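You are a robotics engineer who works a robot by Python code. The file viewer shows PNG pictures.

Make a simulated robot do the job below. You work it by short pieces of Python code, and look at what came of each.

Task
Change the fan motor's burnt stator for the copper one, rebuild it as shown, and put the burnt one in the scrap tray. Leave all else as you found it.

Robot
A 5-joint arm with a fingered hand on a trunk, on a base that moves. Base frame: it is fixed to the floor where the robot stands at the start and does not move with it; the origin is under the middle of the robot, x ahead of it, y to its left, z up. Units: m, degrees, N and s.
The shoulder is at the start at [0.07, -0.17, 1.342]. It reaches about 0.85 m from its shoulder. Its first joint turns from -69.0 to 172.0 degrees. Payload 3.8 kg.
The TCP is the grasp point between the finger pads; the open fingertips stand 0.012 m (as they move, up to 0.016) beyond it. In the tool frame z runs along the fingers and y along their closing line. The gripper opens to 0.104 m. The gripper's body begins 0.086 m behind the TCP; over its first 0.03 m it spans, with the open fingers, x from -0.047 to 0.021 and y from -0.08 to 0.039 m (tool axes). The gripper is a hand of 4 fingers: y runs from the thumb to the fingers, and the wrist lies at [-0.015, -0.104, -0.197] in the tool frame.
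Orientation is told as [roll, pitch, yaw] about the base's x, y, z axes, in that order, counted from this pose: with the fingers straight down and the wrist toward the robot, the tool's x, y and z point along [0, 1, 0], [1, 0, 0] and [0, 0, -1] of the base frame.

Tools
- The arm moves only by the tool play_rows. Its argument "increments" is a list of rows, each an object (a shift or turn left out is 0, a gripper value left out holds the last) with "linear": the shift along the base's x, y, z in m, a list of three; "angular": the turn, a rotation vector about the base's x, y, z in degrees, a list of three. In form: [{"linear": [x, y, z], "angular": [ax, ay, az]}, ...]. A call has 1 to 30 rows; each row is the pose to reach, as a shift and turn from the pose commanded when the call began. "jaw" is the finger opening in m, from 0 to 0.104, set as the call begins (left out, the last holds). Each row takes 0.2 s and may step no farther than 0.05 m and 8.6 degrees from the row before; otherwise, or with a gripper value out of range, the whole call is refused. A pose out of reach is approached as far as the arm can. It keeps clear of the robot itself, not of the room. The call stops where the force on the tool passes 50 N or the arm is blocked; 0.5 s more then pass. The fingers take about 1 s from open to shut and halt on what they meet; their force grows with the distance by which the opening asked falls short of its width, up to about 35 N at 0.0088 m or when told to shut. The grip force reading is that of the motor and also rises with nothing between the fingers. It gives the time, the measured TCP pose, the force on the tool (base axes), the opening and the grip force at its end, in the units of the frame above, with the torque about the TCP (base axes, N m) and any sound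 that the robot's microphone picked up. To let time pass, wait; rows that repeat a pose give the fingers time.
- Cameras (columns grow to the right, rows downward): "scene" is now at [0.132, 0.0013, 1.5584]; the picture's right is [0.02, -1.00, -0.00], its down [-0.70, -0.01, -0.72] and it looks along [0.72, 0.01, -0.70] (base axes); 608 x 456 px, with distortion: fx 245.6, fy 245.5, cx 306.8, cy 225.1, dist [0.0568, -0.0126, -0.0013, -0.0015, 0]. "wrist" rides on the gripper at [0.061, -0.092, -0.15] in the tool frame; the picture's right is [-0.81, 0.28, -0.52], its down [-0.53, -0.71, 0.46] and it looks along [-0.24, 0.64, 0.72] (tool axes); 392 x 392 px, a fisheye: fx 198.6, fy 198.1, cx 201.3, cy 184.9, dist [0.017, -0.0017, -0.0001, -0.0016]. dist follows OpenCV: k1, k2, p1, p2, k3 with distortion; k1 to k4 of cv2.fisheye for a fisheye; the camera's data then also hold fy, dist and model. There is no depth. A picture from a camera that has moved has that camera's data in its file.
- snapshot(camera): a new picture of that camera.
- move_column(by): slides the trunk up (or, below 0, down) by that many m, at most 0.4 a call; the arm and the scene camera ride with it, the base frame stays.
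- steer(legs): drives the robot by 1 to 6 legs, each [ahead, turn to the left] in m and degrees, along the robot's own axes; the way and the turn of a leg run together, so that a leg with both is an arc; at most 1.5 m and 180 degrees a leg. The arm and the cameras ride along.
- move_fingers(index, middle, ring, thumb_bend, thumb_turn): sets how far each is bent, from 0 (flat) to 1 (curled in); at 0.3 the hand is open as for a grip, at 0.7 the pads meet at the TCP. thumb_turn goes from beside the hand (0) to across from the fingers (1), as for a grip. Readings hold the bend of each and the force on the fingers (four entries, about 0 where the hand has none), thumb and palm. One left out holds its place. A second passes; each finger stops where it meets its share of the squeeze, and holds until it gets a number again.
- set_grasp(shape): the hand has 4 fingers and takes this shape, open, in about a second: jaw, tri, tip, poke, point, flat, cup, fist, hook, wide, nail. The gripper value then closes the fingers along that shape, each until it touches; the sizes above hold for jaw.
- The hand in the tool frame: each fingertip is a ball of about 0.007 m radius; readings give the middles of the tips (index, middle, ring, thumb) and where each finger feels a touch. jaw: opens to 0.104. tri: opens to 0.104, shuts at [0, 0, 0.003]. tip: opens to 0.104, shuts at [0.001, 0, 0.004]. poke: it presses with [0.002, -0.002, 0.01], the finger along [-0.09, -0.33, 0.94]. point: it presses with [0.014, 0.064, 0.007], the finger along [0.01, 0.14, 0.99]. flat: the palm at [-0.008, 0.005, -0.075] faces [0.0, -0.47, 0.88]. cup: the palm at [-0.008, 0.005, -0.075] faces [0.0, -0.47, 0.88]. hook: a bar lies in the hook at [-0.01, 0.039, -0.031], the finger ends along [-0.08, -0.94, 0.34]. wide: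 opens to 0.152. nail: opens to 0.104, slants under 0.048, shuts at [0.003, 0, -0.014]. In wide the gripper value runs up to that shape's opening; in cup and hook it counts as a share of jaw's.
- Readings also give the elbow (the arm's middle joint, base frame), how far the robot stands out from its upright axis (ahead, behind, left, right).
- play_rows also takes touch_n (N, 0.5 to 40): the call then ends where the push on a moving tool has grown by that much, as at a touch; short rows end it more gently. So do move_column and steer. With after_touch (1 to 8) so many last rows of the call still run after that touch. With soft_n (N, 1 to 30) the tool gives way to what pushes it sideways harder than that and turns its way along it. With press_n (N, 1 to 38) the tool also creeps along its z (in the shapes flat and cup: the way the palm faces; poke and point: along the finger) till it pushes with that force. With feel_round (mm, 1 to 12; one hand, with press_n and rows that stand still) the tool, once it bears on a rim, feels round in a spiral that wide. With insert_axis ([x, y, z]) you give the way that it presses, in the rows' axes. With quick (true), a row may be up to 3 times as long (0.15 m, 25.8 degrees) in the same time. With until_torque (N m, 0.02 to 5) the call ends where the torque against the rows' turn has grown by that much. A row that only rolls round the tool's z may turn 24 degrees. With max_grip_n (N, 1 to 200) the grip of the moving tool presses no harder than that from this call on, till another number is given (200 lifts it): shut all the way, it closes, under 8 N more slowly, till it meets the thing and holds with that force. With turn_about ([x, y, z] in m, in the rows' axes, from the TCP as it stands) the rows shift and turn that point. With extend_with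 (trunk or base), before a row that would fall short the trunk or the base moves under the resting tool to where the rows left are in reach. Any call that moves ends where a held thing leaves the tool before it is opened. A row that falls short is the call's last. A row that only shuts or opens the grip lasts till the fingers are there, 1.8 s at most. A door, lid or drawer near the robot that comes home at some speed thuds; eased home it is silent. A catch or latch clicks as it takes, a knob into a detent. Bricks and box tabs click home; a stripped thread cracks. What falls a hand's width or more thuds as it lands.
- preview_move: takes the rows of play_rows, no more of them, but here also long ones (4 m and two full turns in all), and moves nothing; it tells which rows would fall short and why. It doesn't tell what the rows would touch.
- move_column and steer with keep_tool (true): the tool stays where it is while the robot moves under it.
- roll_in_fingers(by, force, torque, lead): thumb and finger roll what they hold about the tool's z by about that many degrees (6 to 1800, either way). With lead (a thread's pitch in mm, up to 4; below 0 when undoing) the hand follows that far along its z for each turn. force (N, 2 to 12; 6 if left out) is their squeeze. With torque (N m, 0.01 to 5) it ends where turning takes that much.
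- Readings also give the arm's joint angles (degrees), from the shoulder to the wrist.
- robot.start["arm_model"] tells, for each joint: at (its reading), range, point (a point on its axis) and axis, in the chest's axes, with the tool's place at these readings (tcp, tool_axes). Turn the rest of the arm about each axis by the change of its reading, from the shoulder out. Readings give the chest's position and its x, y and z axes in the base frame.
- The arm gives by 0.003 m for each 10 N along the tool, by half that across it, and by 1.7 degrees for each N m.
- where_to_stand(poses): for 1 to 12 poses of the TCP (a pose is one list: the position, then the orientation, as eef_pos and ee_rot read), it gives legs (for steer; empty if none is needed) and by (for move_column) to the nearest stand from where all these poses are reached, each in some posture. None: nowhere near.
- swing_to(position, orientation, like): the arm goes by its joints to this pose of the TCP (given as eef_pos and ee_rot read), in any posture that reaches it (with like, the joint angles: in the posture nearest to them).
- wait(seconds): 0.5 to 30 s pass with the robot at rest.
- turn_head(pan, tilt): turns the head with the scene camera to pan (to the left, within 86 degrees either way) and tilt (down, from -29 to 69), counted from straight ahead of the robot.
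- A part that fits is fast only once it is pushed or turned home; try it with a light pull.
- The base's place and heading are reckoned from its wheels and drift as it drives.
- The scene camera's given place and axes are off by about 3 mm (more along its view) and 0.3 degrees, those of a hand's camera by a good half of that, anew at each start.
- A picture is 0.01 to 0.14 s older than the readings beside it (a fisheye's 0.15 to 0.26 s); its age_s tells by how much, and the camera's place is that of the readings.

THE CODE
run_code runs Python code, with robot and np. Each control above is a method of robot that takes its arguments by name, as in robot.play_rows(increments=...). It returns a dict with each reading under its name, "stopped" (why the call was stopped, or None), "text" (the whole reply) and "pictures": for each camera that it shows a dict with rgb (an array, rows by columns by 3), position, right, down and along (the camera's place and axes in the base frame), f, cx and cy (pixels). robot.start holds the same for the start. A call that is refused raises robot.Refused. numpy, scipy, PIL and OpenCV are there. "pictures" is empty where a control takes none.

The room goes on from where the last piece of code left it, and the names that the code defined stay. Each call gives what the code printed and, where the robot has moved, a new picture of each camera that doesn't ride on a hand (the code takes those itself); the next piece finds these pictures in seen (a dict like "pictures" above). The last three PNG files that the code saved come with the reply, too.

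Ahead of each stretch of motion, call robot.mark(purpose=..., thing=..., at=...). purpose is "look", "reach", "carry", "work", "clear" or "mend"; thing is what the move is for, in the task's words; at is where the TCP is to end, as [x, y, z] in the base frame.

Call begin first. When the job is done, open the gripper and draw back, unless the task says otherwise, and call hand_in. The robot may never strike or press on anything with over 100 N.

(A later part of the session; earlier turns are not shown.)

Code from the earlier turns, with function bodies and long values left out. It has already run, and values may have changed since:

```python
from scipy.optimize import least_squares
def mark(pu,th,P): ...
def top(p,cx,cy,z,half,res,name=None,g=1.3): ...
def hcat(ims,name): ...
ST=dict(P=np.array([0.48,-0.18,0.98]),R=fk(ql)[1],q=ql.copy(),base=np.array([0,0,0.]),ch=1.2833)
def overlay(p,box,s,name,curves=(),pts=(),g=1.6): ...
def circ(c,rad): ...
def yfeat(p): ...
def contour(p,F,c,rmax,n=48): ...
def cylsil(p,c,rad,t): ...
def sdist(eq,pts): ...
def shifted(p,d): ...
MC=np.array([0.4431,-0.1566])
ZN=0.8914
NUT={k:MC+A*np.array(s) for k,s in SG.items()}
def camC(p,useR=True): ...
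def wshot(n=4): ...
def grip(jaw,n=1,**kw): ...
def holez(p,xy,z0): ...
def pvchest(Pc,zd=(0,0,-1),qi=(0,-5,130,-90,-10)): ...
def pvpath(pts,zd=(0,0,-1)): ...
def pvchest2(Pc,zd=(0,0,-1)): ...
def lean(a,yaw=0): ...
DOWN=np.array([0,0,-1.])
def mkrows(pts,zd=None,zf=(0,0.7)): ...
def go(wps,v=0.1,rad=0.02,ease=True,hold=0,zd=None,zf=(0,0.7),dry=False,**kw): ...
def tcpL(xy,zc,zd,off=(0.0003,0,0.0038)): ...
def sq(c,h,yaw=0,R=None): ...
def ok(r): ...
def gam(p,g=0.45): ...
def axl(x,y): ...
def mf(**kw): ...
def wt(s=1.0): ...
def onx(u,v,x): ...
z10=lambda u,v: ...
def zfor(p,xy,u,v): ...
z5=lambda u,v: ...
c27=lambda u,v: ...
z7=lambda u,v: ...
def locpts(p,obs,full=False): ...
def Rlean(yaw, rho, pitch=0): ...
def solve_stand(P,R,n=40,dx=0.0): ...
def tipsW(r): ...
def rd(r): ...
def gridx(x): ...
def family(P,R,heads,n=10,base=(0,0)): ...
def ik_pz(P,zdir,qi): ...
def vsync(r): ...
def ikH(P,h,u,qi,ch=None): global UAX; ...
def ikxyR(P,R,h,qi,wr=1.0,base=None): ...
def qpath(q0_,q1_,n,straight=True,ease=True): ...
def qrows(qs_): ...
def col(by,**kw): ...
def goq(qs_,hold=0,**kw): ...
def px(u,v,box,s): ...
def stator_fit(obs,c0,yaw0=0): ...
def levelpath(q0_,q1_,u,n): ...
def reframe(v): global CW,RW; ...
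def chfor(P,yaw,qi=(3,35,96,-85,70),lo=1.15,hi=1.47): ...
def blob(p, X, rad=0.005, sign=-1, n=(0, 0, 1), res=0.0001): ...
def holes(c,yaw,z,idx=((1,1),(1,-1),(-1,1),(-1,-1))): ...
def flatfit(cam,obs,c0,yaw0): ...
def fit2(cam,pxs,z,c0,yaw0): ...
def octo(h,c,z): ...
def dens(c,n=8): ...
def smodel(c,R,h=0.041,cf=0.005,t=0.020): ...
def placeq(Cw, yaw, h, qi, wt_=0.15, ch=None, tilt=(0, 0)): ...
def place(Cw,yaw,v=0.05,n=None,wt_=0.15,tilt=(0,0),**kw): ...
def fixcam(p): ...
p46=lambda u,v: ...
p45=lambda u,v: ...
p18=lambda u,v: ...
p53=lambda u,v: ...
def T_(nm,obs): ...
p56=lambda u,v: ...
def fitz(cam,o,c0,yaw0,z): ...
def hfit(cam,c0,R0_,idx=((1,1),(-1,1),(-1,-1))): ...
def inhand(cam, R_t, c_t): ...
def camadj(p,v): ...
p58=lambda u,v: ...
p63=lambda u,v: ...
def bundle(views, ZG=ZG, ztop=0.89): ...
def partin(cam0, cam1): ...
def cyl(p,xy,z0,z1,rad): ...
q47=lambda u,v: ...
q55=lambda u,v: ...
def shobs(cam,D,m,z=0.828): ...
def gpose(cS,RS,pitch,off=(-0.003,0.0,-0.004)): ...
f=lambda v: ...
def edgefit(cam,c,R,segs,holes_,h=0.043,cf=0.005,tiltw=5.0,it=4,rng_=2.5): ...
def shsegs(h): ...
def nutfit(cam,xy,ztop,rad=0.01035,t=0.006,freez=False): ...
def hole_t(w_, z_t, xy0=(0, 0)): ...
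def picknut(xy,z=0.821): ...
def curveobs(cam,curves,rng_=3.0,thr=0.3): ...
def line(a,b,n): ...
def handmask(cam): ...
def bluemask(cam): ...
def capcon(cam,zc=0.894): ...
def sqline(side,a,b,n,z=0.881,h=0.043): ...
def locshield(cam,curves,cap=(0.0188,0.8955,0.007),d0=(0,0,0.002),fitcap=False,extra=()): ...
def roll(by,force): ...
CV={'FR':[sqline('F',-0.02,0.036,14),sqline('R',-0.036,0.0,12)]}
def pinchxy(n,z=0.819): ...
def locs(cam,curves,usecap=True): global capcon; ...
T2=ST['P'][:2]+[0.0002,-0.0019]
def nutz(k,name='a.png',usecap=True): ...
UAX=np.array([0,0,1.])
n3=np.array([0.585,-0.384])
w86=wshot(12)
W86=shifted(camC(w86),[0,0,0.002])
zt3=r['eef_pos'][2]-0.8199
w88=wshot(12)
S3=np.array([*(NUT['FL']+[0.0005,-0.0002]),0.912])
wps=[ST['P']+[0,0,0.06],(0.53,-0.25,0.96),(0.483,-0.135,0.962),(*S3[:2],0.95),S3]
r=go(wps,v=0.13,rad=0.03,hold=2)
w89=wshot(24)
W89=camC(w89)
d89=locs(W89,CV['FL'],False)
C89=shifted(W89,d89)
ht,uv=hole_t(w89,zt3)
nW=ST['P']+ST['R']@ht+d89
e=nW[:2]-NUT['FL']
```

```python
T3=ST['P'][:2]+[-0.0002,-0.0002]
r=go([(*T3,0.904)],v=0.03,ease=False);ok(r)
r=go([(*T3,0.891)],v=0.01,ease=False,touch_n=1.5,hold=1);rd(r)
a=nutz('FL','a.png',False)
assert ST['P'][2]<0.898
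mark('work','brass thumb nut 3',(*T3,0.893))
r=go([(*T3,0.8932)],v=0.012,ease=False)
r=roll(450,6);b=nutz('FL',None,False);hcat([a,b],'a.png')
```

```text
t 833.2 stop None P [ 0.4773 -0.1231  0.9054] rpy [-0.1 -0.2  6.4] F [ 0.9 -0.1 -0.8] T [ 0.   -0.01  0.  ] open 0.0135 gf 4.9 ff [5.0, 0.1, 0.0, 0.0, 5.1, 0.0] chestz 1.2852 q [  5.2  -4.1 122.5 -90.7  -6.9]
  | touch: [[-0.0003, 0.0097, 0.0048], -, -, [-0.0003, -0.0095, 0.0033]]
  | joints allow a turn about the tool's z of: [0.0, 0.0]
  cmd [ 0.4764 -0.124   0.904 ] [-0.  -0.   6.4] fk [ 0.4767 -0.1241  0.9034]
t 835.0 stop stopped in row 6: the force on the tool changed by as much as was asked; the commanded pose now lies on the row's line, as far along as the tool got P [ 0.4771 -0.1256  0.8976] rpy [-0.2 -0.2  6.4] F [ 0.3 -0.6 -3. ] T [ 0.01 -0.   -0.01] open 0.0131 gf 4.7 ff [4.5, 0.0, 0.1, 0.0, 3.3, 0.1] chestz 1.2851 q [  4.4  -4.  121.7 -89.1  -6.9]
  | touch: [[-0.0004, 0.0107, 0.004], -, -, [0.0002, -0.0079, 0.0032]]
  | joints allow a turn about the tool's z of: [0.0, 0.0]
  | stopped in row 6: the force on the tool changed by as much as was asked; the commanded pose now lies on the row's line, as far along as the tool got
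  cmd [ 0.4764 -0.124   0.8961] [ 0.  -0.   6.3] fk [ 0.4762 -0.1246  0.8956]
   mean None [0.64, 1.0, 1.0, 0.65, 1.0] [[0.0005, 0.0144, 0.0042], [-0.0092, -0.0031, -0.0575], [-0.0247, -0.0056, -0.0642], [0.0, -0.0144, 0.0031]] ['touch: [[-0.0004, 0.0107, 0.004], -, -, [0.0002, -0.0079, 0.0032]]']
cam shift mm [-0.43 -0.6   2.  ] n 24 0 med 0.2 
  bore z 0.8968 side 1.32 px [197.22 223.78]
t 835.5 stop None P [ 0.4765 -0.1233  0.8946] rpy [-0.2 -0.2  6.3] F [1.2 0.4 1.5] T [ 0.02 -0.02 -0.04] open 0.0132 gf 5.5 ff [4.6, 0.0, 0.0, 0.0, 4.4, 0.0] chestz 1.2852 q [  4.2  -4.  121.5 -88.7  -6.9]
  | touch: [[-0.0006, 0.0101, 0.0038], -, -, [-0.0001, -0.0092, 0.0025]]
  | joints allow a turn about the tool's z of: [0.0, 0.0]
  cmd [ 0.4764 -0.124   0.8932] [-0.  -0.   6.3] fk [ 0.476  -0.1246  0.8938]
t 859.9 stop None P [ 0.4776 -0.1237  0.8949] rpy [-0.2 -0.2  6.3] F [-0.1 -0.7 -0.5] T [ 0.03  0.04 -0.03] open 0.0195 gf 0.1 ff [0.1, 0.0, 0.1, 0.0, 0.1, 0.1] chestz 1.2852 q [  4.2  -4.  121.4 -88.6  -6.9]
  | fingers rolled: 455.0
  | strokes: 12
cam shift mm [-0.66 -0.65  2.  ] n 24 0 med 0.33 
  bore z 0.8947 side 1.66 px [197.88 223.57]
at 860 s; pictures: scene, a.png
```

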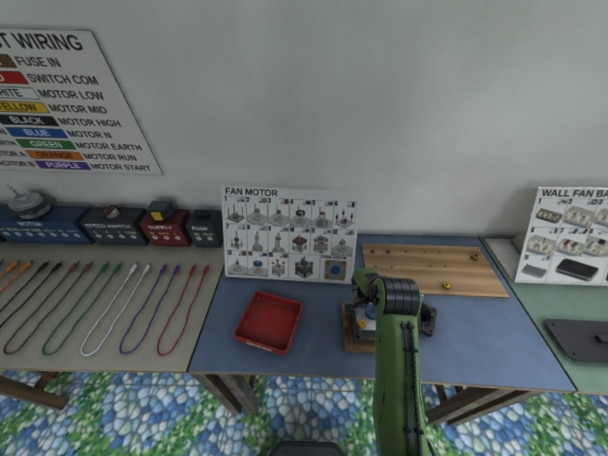

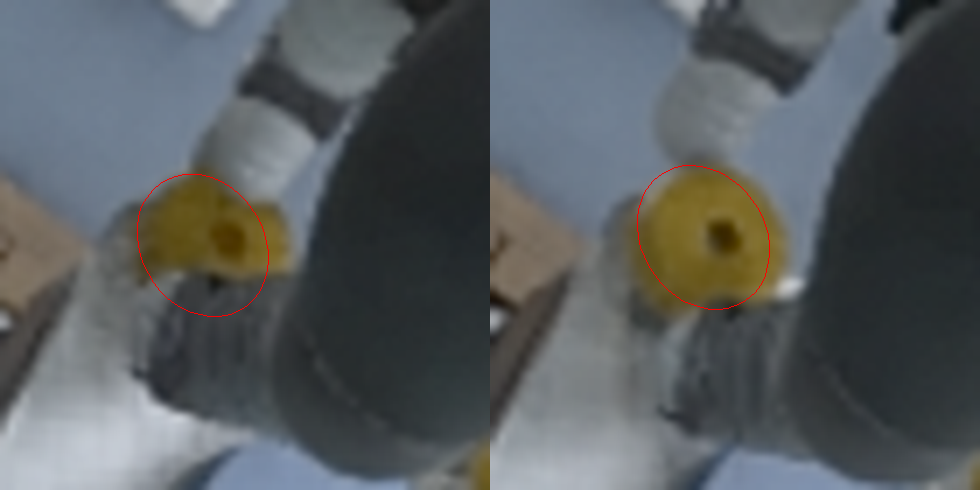

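```python
r=roll(450,6);a=nutz('FL',None,False)
r=go([(*T3,0.8917)],v=0.012,ease=False)
r=roll(450,10);c=nutz('FL',None,False);hcat([b,a,c],'a.png')
```

```text
t 886.1 stop None P [ 0.4777 -0.1236  0.895 ] rpy [-0.2 -0.2  6.4] F [-0.2  0.6  0.3] T [-0.02  0.02  0.04] open 0.0246 gf 0.0 ff [0.1, 0.0, 0.0, 0.0, 0.1, 0.1] chestz 1.2852 q [  4.2  -4.  121.4 -88.6  -6.9]
  | mean force: [0.04, 0.46, 0.03]
  | fingers rolled: 445.0
  | strokes: 12
cam shift mm [-0.45 -0.54  2.  ] n 24 0 med 0.21 
  bore z 0.8939 side 1.59 px [197.4  224.03]
t 886.8 stop None P [ 0.4765 -0.124   0.8934] rpy [-0.2 -0.2  6.3] F [-0.1 -0.6  0. ] T [-0.04  0.   -0.02] open 0.0234 gf 0.1 ff [0.0, 0.0, 0.0, 0.0, 0.1, 0.1] chestz 1.2852 q [  4.1  -4.  121.2 -88.3  -6.9]
  | joints allow a turn about the tool's z of: [0.0, 0.0]
  cmd [ 0.4764 -0.124   0.8917] [-0.  -0.   6.3] fk [ 0.4764 -0.1245  0.8919]
t 907.3 stop it turns too hard, or the strokes slip, at about 0.12 N m P [ 0.4755 -0.1247  0.8936] rpy [-0.  -0.2  6.2] F [-0.2  0.1  0.4] T [ 0.01 -0.    0.  ] open 0.0205 gf 0.0 ff [0.1, 0.0, 0.1, 0.1, 0.0, 0.1] chestz 1.2852 q [  3.9  -4.  121.3 -88.2  -6.6]
  | mean force: [1.29, -0.91, 0.16]
  | fingers rolled: 379.0
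  | strokes: 9
  | stopped: it turns too hard, or the strokes slip, at about 0.12 N m
cam shift mm [-1.14 -0.66  2.  ] n 24 0 med 0.17 
  bore z 0.8941 side 1.56 px [198.47 222.82]
at 907 s; pictures: scene, a.png
```

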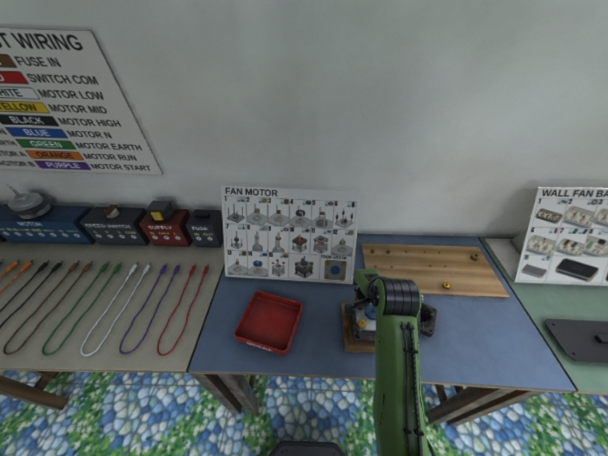

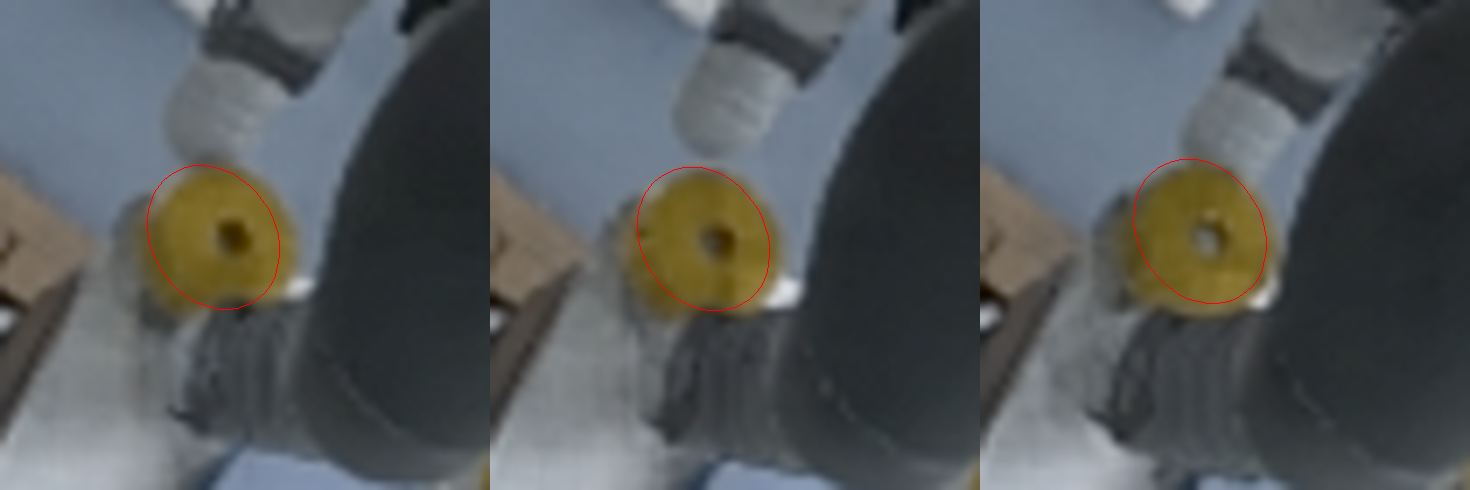

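```python
mark('clear','brass thumb nut 3',(*T3,0.96))
r=grip(0.034)
n4=np.array([0.581,-0.418])
mark('reach','brass thumb nut 4',(*n4,0.82))
r=go([(*T3,0.964),(0.52,-0.23,0.964),(0.573,-0.39,0.90),(*n4,0.848)],v=0.13,rad=0.025,hold=2);ok(r)
w90=wshot(12);W90=shifted(camC(w90),[0,0,0.002])
top(gam(W90,0.6),0.585,-0.41,0.8199,0.05,0.0002,'a.png',g=1)
nf=nutfit(W90,n4,0.8199);print(nf)
```

```text
t 908.0 stop None P [ 0.4757 -0.1247  0.8936] rpy [-0.  -0.2  6.2] F [-0.2  0.9 -1. ] T [ 0.05 -0.02  0.  ] open 0.0304 gf 0.0 ff [0.0, 0.0, 0.1, 0.1, 0.0, 0.0] chestz 1.2852 q [  3.9  -4.  121.3 -88.2  -6.6]
  | mean force: [0.44, -0.15, 0.11]
  | joints allow a turn about the tool's z of: [0.0, 0.0]
[[0.0002, 0.0238, 0.0048], [-0.0091, -0.0042, -0.0468], [-0.0251, -0.0067, -0.0562], [0.0001, -0.0249, 0.0033]]
t 911.7 stop None P [ 0.5801 -0.4181  0.8496] rpy [  0.    0.  -46.3] F [-0.5 -0.4 -0.5] T [-0.02 -0.02 -0.04] open 0.0305 gf 0.1 ff [0.1, 0.0, 0.0, 0.0, 0.0, 0.0] chestz 1.2852 q [ 22.2  26.2  78.1 -73.7  42.7]
  | mean force: [0.13, -0.35, -0.14]
  | joints allow a turn about the tool's z of: [0.0, 0.0]
  cmd [ 0.581 -0.418  0.848] [  0.   -0.  -46.3] fk [ 0.5795 -0.4182  0.847 ]
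(array([ 0.5813, -0.4177]), 0.8199, 48, np.float64(0.23379672371066107))
at 912 s; pictures: scene, a.png
```

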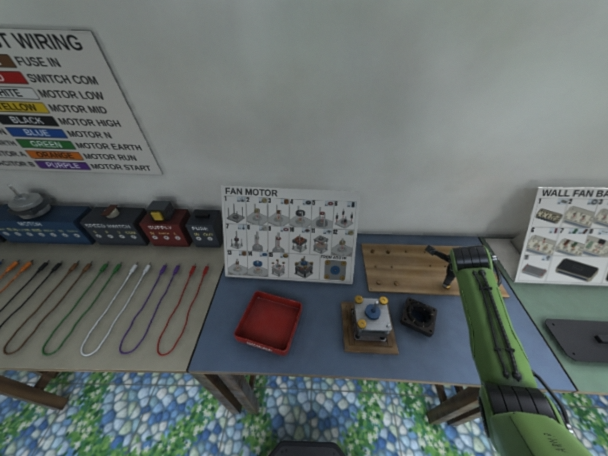

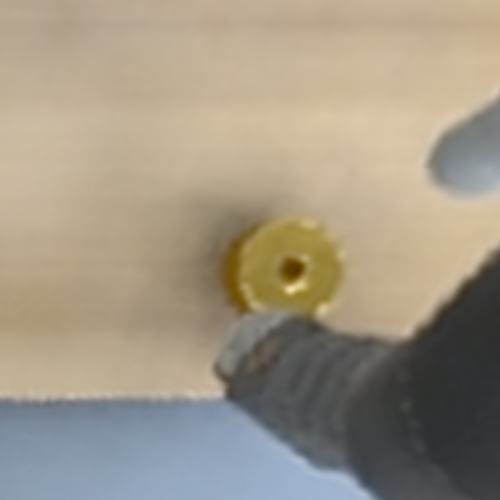

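```python
xy=pinchxy((0.5813,-0.4177));print(xy)
mark('reach','nut',(*xy,0.820))
w,r=picknut(xy,0.820)
zt=r['eef_pos'][2]-0.8199;print('zt',zt)
w1=wshot(8)
from PIL import Image
Image.fromarray(np.uint8(np.clip(w1['rgb'],0,255))).resize((784,784)).save('a.png')
```

```text
[ 0.582  -0.4184]
t 912.7 stop None P [ 0.581  -0.4185  0.8298] rpy [  0.2   0.  -44.9] F [-0.9  0.1 -1.3] T [-0.01 -0.02 -0.01] open 0.0305 gf 0.0 ff [0.0, 0.0, 0.0, 0.1, 0.0, 0.0] chestz 1.2852 q [ 22.   25.6  74.6 -69.3  41.8]
  | joints allow a turn about the tool's z of: [0.0, 0.0]
  cmd [ 0.582  -0.4184  0.828 ] [  0.   -0.  -44.8] fk [ 0.5817 -0.4192  0.828 ]
t 913.9 stop None P [ 0.5819 -0.4183  0.8215] rpy [  0.1   0.  -44.4] F [0.1 0.5 0.3] T [-0.02 -0.   -0.01] open 0.0305 gf 0.0 ff [0.0, 0.0, 0.0, 0.0, 0.0, 0.0] chestz 1.2852 q [ 21.8  25.3  73.3 -67.7  41.4]
  | joints allow a turn about the tool's z of: [0.0, 0.0]
  cmd [ 0.582  -0.4184  0.82  ] [  0.   -0.  -44.3] fk [ 0.5812 -0.4187  0.8195]
nut before closing, tool frame [ 1.2 -5.4 -3.4] (48, np.float64(0.25656505699960164))
t 915.4 stop None P [ 0.5819 -0.4184  0.8217] rpy [  0.1   0.  -44.4] F [0.3 0.8 0.7] T [0.02 0.01 0.02] open 0.0115 gf 5.0 ff [6.2, 0.0, 0.0, 0.0, 6.3, 0.0] chestz 1.2852 q [ 21.8  25.3  73.3 -67.7  41.4]
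  | mean force: [0.09, -0.26, -0.07]
  | touch: [[0.0016, 0.0083, 0.0046], -, -, [0.001, -0.0111, 0.0028]]
  | joints allow a turn about the tool's z of: [0.0, 0.0]
[[0.0007, 0.0127, 0.0043], [-0.0091, -0.0026, -0.0518], [-0.0253, -0.0071, -0.0612], [0.0004, -0.0158, 0.0024]]
   mean [0.09, -0.26, -0.07] [0.64, 0.96, 0.99, 0.64, 1.0] [[0.0007, 0.0127, 0.0043], [-0.0091, -0.0026, -0.0518], [-0.0253, -0.0071, -0.0612], [0.0004, -0.0158, 0.0024]] ['touch: [[0.0016, 0.0083, 0.0046], -, -, [0.001, -0.0111, 0.0028]]']
zt 0.0018000000000000238
at 915 s; pictures: scene, a.png
```

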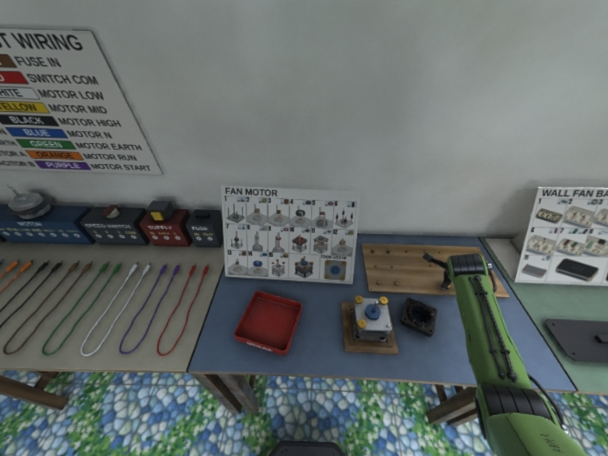

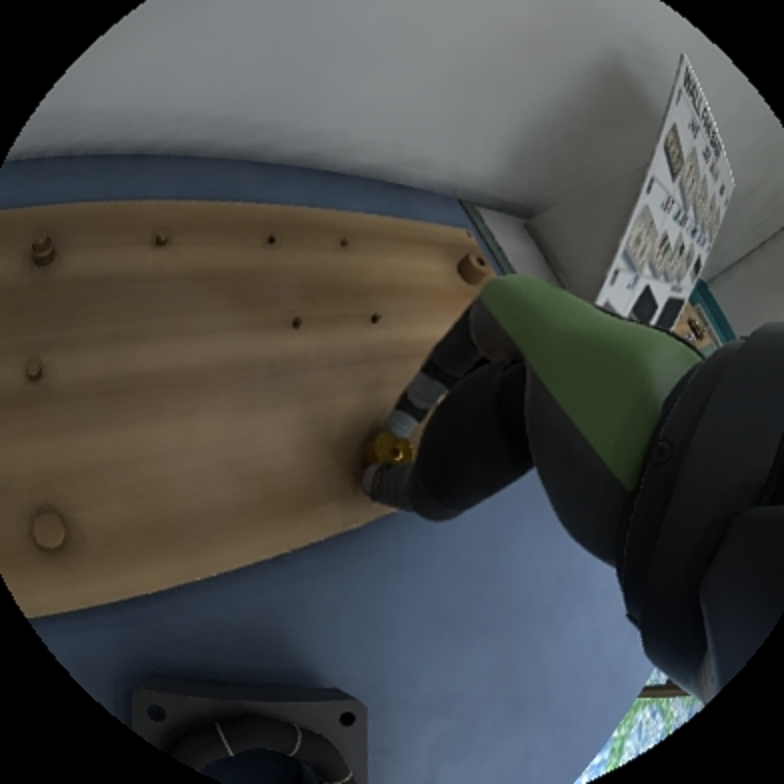

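```python
tgt=(*(NUT['NR']+[0,-0.0003]),0.912)
mark('carry','nut',tgt)
wps=[ST['P']+[0,0,0.06],(0.46,-0.26,0.925),tgt]
go(wps,v=0.11,rad=0.03,hold=2,dry=True)
r=go(wps,v=0.11,rad=0.03,hold=2);rd(r)
w=wshot(12);Wc=camC(w)
Image.fromarray(np.uint8(np.clip(w['rgb'],0,255))).resize((1176,1176),Image.BICUBIC).save('a.png')
```

```text
every row is in reach 18 [ -5.1   7.9 136.  -94.6  13.2] [ 0.  -0.  -9.2]
t 919.2 stop None P [ 0.4082 -0.1901  0.9141] rpy [-0.  -0.2 -9.3] F [ 0.  -0.4 -0.5] T [-0.02 -0.02  0.01] open 0.0114 gf 5.0 ff [5.9, 0.1, 0.0, 0.0, 5.9, 0.1] chestz 1.2852 q [ -5.5   8.  136.2 -94.1  13.3]
  | mean force: [-0.24, 0.15, 0.0]
  | touch: [[0.0016, 0.0075, 0.0055], -, -, [0.001, -0.0107, 0.0029]]
  | joints allow a turn about the tool's z of: [0.0, 0.0]
  cmd [ 0.4101 -0.1899  0.912 ] [ 0.  -0.  -9.2] fk [ 0.4095 -0.1902  0.9117]
   mean [-0.24, 0.15, 0.0] [0.64, 1.0, 1.0, 0.64, 1.0] [[0.0007, 0.0127, 0.0043], [-0.0091, -0.0019, -0.0569], [-0.0254, -0.0047, -0.064], [0.0009, -0.0163, 0.0032]] ['touch: [[0.0016, 0.0075, 0.0055], -, -, [0.001, -0.0107, 0.0029]]']
at 919 s; pictures: scene, a.png
```

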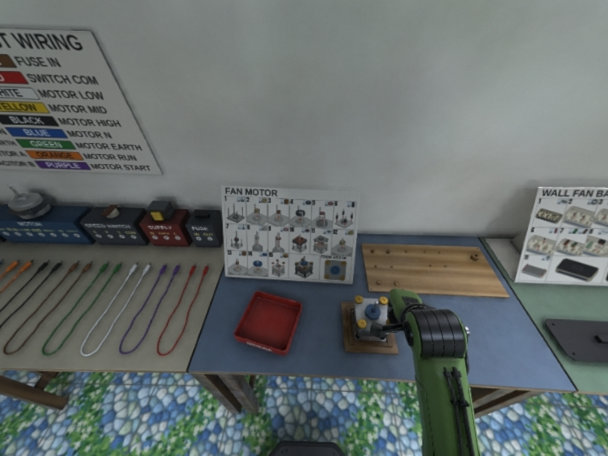

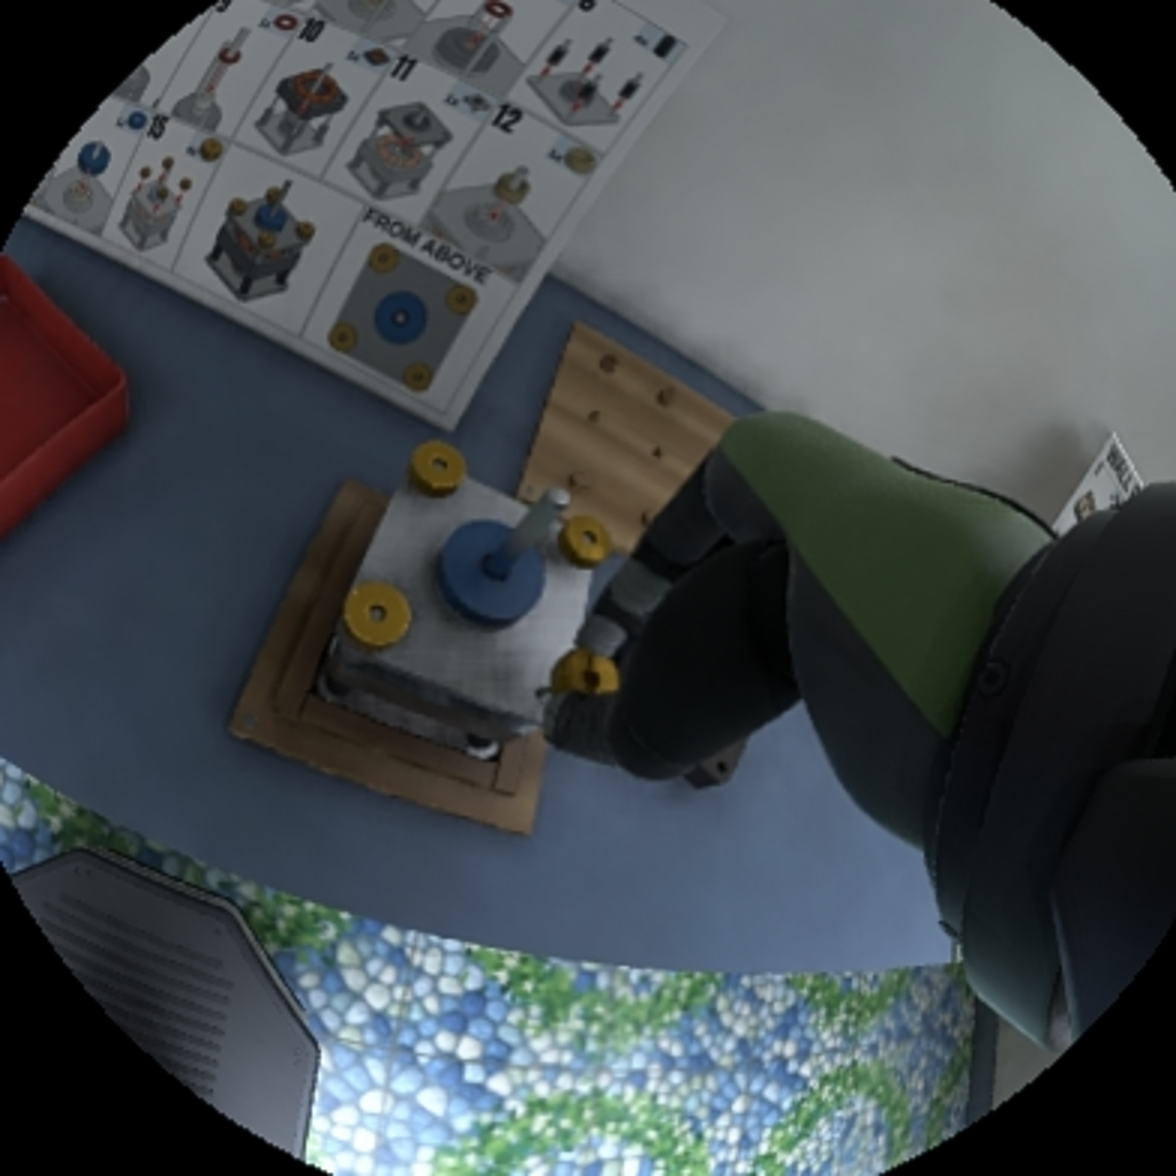

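```python
CV['NR']=[sqline('L',-0.012,0.018,10),sqline('N',-0.034,0.018,16),sqline('F',-0.014,0.016,8)]
for uc in (True,False):
    d=locs(Wc,CV['NR'],uc);print(uc,d)
d=locs(Wc,CV['NR'],True)
ht,uv=hole_t(w,zt);nW=ST['P']+ST['R']@ht+d;print('ht',ht,uv,'nW',nW,'err',(nW[:2]-NUT['NR'])*1000)
C=shifted(Wc,d)
for k in ['FR','FL','NL']:
    try: print(k,holez(C,NUT[k],0.893))
    except Exception as e: print(k,e)
overlay(gam(C,0.7),(100,135,225,260),9,'a.png',curves=CV['NR']+[circ((*NUT[k],ZN),0.0103) for k in ['FR','FL','NL']],pts=[(*NUT['NR'],0.881),(*NUT['NR'],0.891),nW],g=1);
```

```text
cam shift mm [-0.31 -1.56  2.15] n 32 27 med 0.19 
True [-0.0003 -0.0016  0.0022]
cam shift mm [ 0.29 -1.39  1.1 ] n 32 0 med 0.18 
False [ 0.0003 -0.0014  0.0011]
cam shift mm [-0.31 -1.56  2.15] n 32 27 med 0.19 
ht [-0.0003 -0.0029  0.0018] [196.4278 226.2384] nW [ 0.4069 -0.1913  0.9124] err [-3.2167 -1.7242]
FR (np.float64(0.8937999999999988), np.float64(0.3603181758647867), array([196.5227, 178.2765]))
FL (np.float64(0.8935499999999988), np.float64(0.9709567462292431), array([146.6476, 153.863 ]))
NL (np.float64(0.8951999999999987), np.float64(1.2596560298945876), array([126.0227, 202.9843]))
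at 919 s; pictures: a.png
```

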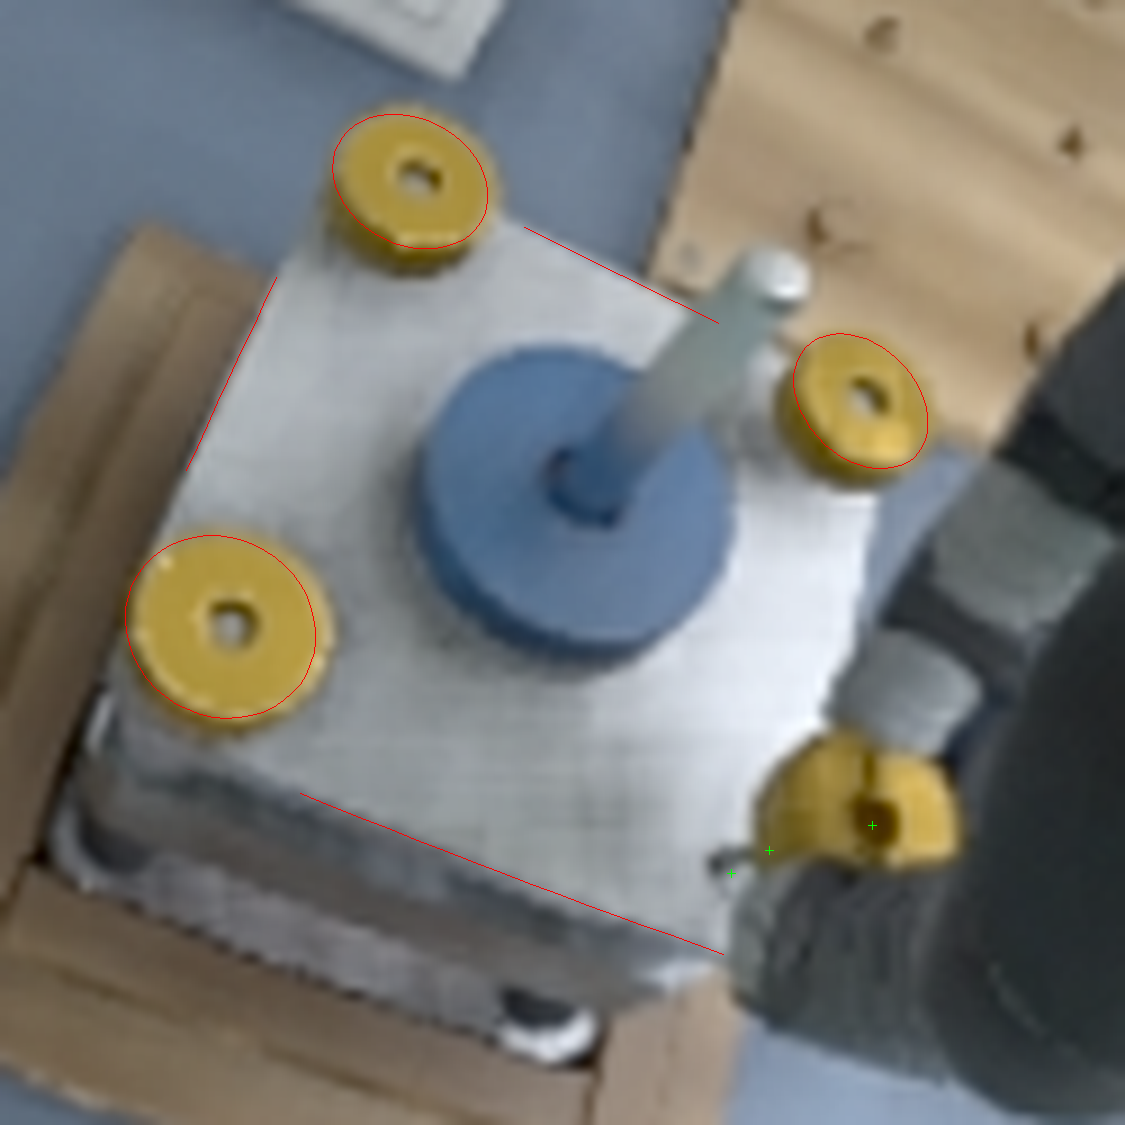

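```python
p=ST['P']+[0.0022,0.0010,0];p[2]=0.904
r=go([p],v=0.02,ease=False,hold=2);rd(r)
w=wshot(16);Wc=camC(w)
for uc in (False,True):
    d=locs(Wc,CV['NR'],uc)
    ht,uv=hole_t(w,zt);nW=ST['P']+ST['R']@ht+d;print('ht',ht,uv,'nW',nW,'err',(nW[:2]-NUT['NR'])*1000)
C=shifted(Wc,d)
for k in ['FR','FL','NL']:
    try: print(k,holez(C,NUT[k],0.893))
    except Exception as e: print(k,e)
overlay(gam(C,0.7),(100,135,225,260),9,'a.png',curves=CV['NR']+[circ((*NUT[k],ZN),0.0103) for k in ['FR','FL','NL']],pts=[(*NUT['NR'],0.881),(*NUT['NR'],0.891),nW],g=1);
```

```text
t 920.4 stop None P [ 0.4122 -0.1894  0.9041] rpy [ 0.1 -0.3 -8.8] F [-0.3  0.2 -0.3] T [-0.   -0.01 -0.04] open 0.0113 gf 4.5 ff [5.8, 0.1, 0.0, 0.0, 5.8, 0.0] chestz 1.2852 q [ -6.    7.7 134.7 -92.   12.8]
  | mean force: [0.04, -0.52, -0.11]
  | touch: [[0.0012, 0.0077, 0.005], -, -, [0.0017, -0.0109, 0.002]]
  | joints allow a turn about the tool's z of: [0.0, 0.0]
  cmd [ 0.4123 -0.1889  0.904 ] [-0.  -0.  -8.8] fk [ 0.4123 -0.1892  0.9035]
   mean [0.04, -0.52, -0.11] [0.64, 1.0, 1.0, 0.64, 1.0] [[0.0007, 0.0127, 0.0043], [-0.0091, -0.0019, -0.0569], [-0.0254, -0.0047, -0.064], [0.0009, -0.0163, 0.0032]] ['touch: [[0.0012, 0.0077, 0.005], -, -, [0.0017, -0.0109, 0.002]]']
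cam shift mm [ 2.8  -0.62 -1.  ] n 32 0 med 0.12 
ht [-0.0004 -0.0029  0.0018] [196.4276 226.28  ] nW [ 0.4122 -0.1894  0.9012] err [2.0555 0.1806]
cam shift mm [ 2.15 -1.28 -0.01] n 33 26 med 0.38 
ht [-0.0004 -0.0029  0.0018] [196.4276 226.28  ] nW [ 0.4115 -0.1901  0.9022] err [ 1.4004 -0.4763]
FR (np.float64(0.8938499999999988), np.float64(0.46187330923406533), array([201.7482, 177.8297]))
FL (np.float64(0.8936499999999988), np.float64(0.9130651825291249), array([149.8471, 151.6913]))
NL (np.float64(0.8971999999999984), np.float64(1.2350029180568283), array([128.5143, 202.1141]))
at 920 s; pictures: scene, a.png
```

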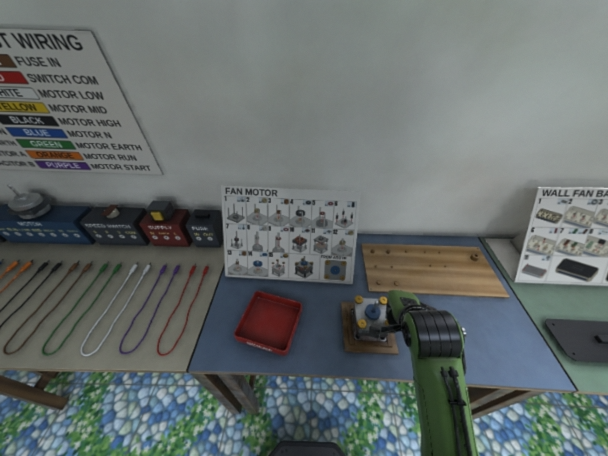

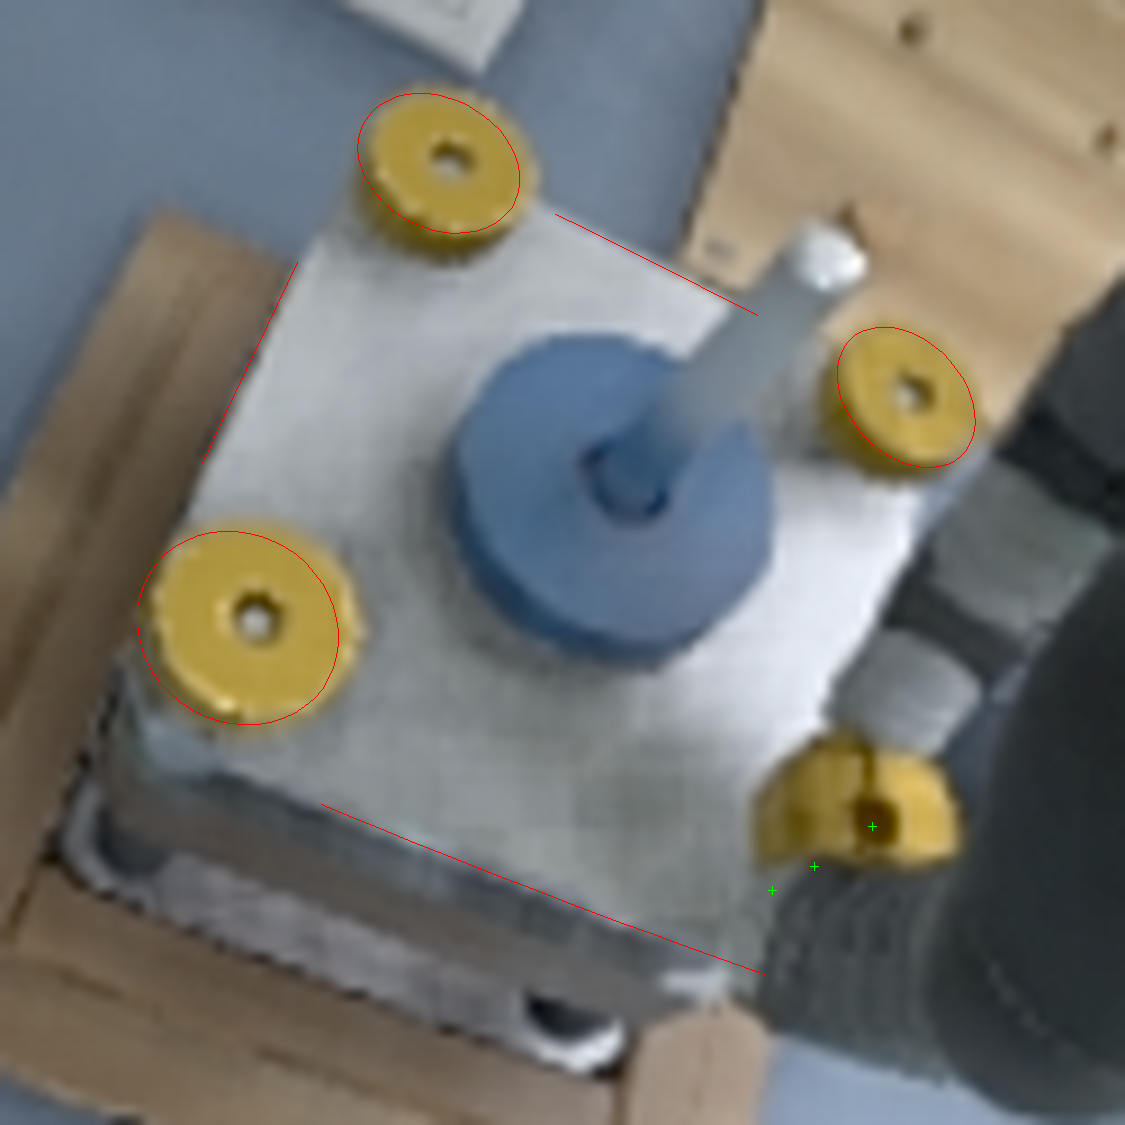

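```python
print(ZN)
for k in ['FR','FL','NL']:
    for z in (0.8914,0.893):
        n=nutfit(C,NUT[k],z);print(k,z,(np.array(n[0])-NUT[k])*1000,n[1:])
```

```text
0.8914
FR 0.8914 [ 1.4153 -0.2822] (0.8914, 44, np.float64(0.3022683608650709))
FR 0.893 [0.1816 0.3861] (0.893, 42, np.float64(0.3077705072302095))
FL 0.8914 [ 1.1862 -1.1616] (0.8914, 48, np.float64(0.1211268498727236))
FL 0.893 [-0.2124 -1.0667] (0.893, 48, np.float64(0.16162647068640013))
NL 0.8914 [ 1.933  -1.4825] (0.8914, 48, np.float64(0.3210058360448187))
NL 0.893 [ 1.1692 -1.3436] (0.893, 48, np.float64(0.39335102245556364))
at 920 s; pictures: none, as the robot has not moved
```

```python
def sqfit(cam,ks=('FR','FL','NL'),d0=(0,0,0),rad=0.01035):
    F=yfeat(cam);v=np.r_[-np.array(d0,float)+[0,0,0.892],0.]
    def cen(v,k):
        c,s=np.cos(v[3]),np.sin(v[3]);o=NUT[k]-MC
        return np.array([MC[0]+v[0]+c*o[0]-s*o[1],MC[1]+v[1]+s*o[0]+c*o[1],v[2]])
    for it in range(3):
        con={k:contour(cam,F,cen(v,k)-[0,0,.002],0.016) for k in ks}
        f=lambda v:np.concatenate([sdist(cylsil(cam,cen(v,k),rad,0.006),con[k]) for k in ks])
        rr=least_squares(f,v,x_scale=[.001,.001,.001,.02],loss='soft_l1',f_scale=.4);v=rr.x
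    print('sq',(v[:3]*1000).round(2),np.degrees(v[3]).round(2),'med',np.median(np.abs(rr.fun)).round(2))
    return {k:cen(v,k) for k in NUT}
S=sqfit(Wc,d0=d);print(S)
nC=ST['P']+ST['R']@ht;print(nC,(nC-S['NR'])*1000)
overlay(gam(Wc,0.7),(100,135,225,260),9,'a.png',curves=[circ(S[k],0.0103) for k in ['FR','FL','NL']],pts=[S[k] for k in S]+[nC],g=1);
```

```text
sq [  1.04  -0.2  889.19] 0.29 med 0.2
{'FR': array([ 0.4773, -0.1896,  0.8892]), 'FL': array([ 0.477 , -0.1236,  0.8892]), 'NR': array([ 0.4113, -0.19  ,  0.8892]), 'NL': array([ 0.411 , -0.124 ,  0.8892])}
[ 0.4094 -0.1888  0.9022] [-1.951   1.1648 13.0141]
at 920 s; pictures: a.png
```

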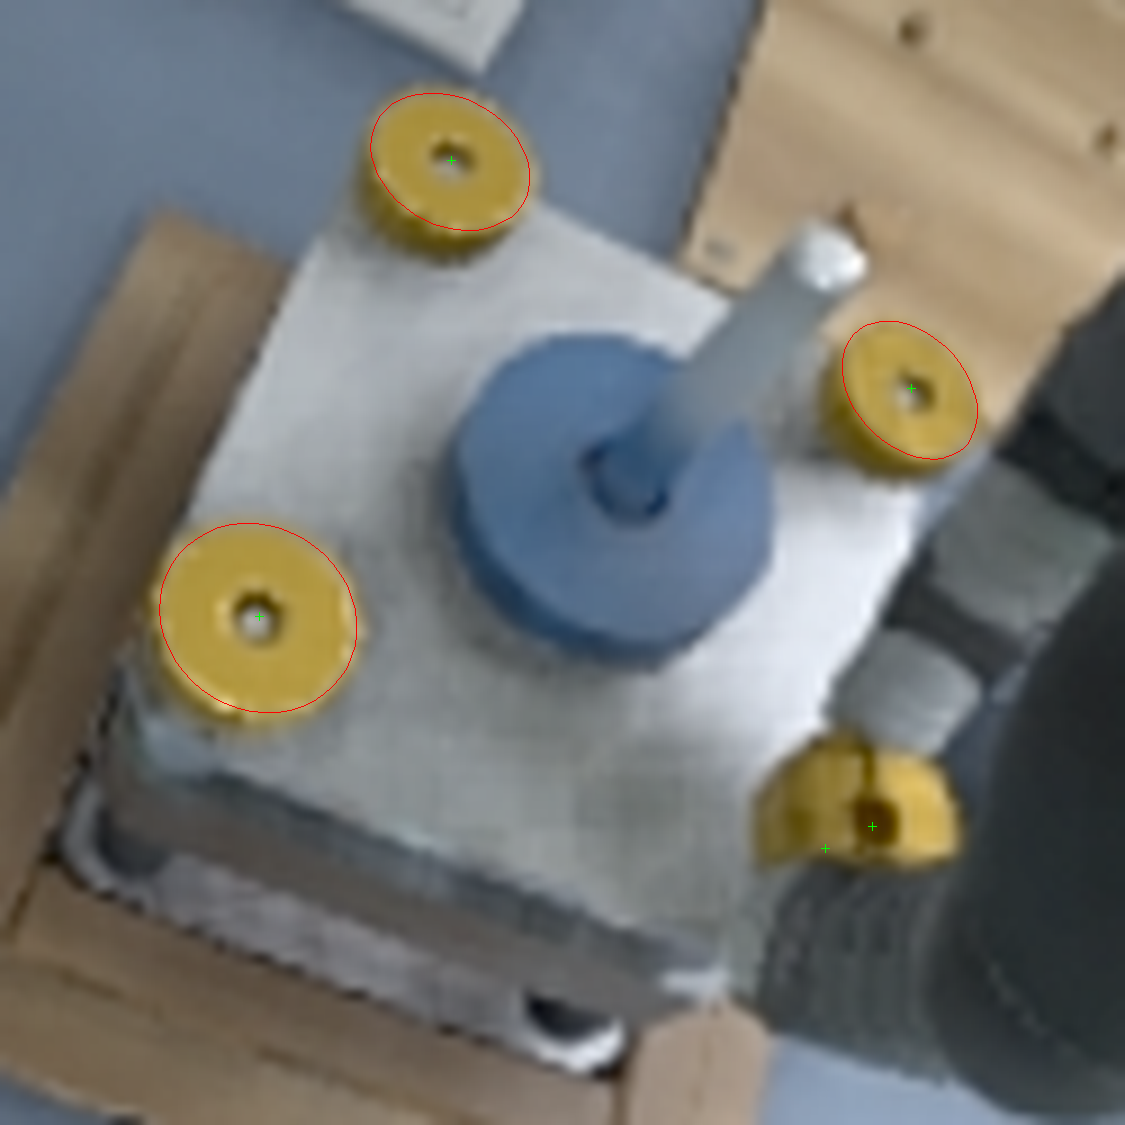

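```python
p=ST['P']+[0.0002,0.0002,0];p[2]=0.891
r=go([p],v=0.01,ease=False,touch_n=1.5,hold=1);rd(r)
w=wshot(16);Wc=camC(w)
ht,uv=hole_t(w,zt);S=sqfit(Wc,d0=d);nC=ST['P']+ST['R']@ht;e=(nC-S['NR'])*1000;print(ht,uv,nC,e)
overlay(gam(Wc,0.7),(100,135,225,260),9,'a.png',curves=[circ(S[k],0.0103) for k in ['FR','FL','NL']],pts=[S[k] for k in S]+[nC],g=1);
```

```text
t 922.3 stop stopped in row 7: the force on the tool changed by as much as was asked; the commanded pose now lies on the row's line, as far along as the tool got P [ 0.4122 -0.1897  0.8968] rpy [ 0.2 -0.3 -8.8] F [ 1.2 -0.1 -0.5] T [-0.04 -0.02  0.02] open 0.0076 gf 4.8 ff [5.8, 0.0, 0.1, 0.0, 5.2, 0.0] chestz 1.2852 q [ -6.8   7.7 133.5 -90.   12.9]
  | touch: [[0.0009, 0.0095, 0.0046], -, -, [-0.0001, -0.011, 0.0024]]
  | joints allow a turn about the tool's z of: [0.0, 0.0]
  | stopped in row 7: the force on the tool changed by as much as was asked; the commanded pose now lies on the row's line, as far along as the tool got
  cmd [ 0.4124 -0.1888  0.8955] [ 0.  -0.  -8.5] fk [ 0.4128 -0.1896  0.8952]
   mean None [0.64, 1.0, 1.0, 0.66, 1.0] [[0.0004, 0.0118, 0.0049], [-0.0091, -0.0019, -0.0569], [-0.0254, -0.0047, -0.064], [0.0004, -0.015, 0.003]] ['touch: [[0.0009, 0.0095, 0.0046], -, -, [-0.0001, -0.011, 0.0024]]']
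sq [  0.58  -0.03 889.43] 0.42 med 0.22
[-0.001  -0.006   0.0018] [196.0492 229.3266] [ 0.4064 -0.1889  0.8937] [-4.5555  1.011   4.2491]
at 922 s; pictures: scene, a.png
```

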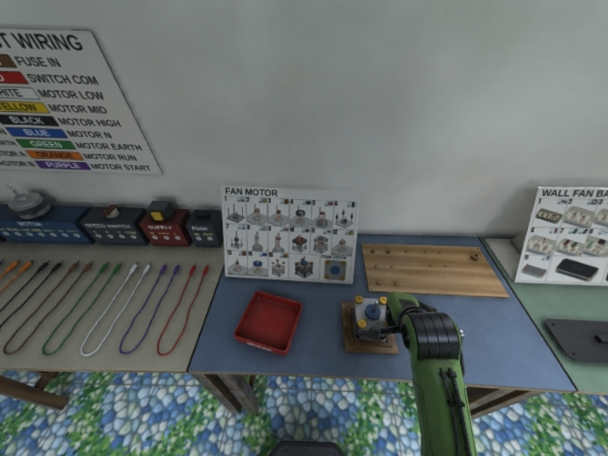

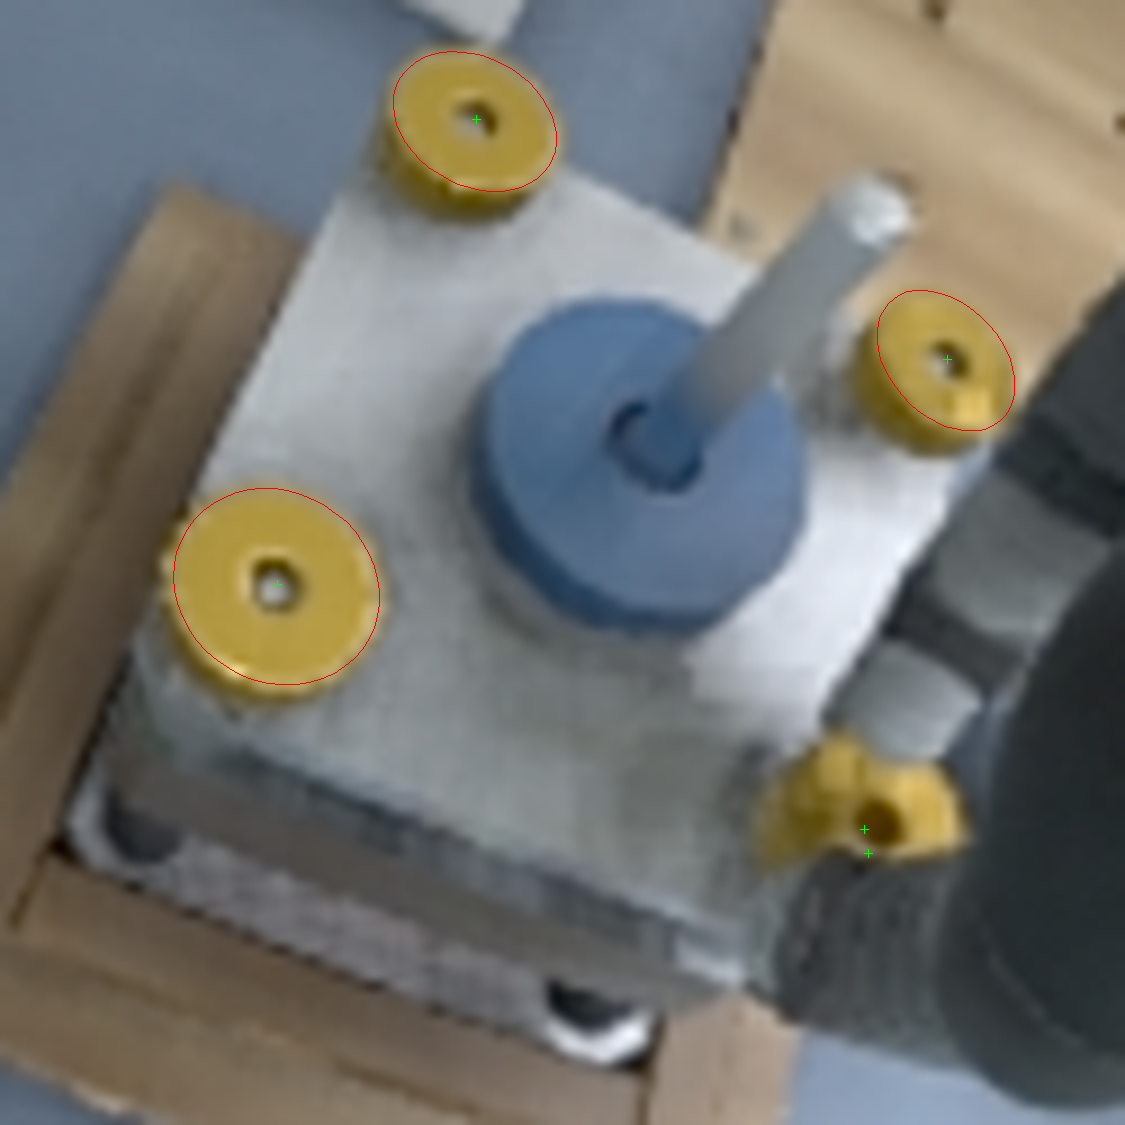

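```python
mark('work','nut',(*ST['P'][:2],0.892))
p=ST['P'].copy();p[2]=0.893
r=go([p],v=0.01,ease=False,hold=2);rd(r)
r=roll(450,6);rd(r)
w=wshot(16);Wc=camC(w);S=sqfit(Wc,d0=d)
overlay(gam(Wc,0.7),(100,135,225,260),9,'a.png',curves=[circ(S[k],0.0103) for k in S],pts=[S[k] for k in S],g=1);
```

```text
t 923.1 stop None P [ 0.4131 -0.1882  0.8958] rpy [ 0.2 -0.4 -8.7] F [-0.1 -0.7  4.1] T [-0.03  0.02  0.01] open 0.0078 gf 4.7 ff [5.8, 0.0, 0.1, 0.1, 6.2, 0.0] chestz 1.2852 q [ -7.    7.7 133.4 -89.6  12.9]
  | mean force: [-0.14, -0.41, 3.09]
  | touch: [[0.0005, 0.0093, 0.0045], -, -, [0.0, -0.0112, 0.0026]]
  | joints allow a turn about the tool's z of: [0.0, 0.0]
  cmd [ 0.4124 -0.1888  0.893 ] [ 0.  -0.  -8.5] fk [ 0.4127 -0.1895  0.8941]
   mean [-0.14, -0.41, 3.09] [0.64, 1.0, 1.0, 0.66, 1.0] [[0.0004, 0.0118, 0.0049], [-0.0091, -0.0019, -0.0569], [-0.0254, -0.0047, -0.064], [0.0004, -0.015, 0.003]] ['touch: [[0.0005, 0.0093, 0.0045], -, -, [0.0, -0.0112, 0.0026]]']
t 945.5 stop None P [ 0.4127 -0.1895  0.894 ] rpy [ 0.3 -0.4 -8.6] F [-0.5  0.2 -0.4] T [ 0.01 -0.03  0.01] open 0.0132 gf 0.0 ff [0.0, 0.0, 0.0, 0.0, 0.0, 0.0] chestz 1.2852 q [ -7.1   7.7 133.3 -89.5  12.9]
  | fingers rolled: 450.0
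  | strokes: 11
   mean None [0.63, 0.94, 0.97, 0.66, 1.0] [[0.0062, 0.016, 0.005], [-0.0086, -0.0011, -0.0488], [-0.0246, -0.0064, -0.0581], [-0.0057, -0.0184, 0.0042]] []
sq [  1.77  -0.1  888.83] 0.87 med 0.28
at 946 s; pictures: scene, a.png
```

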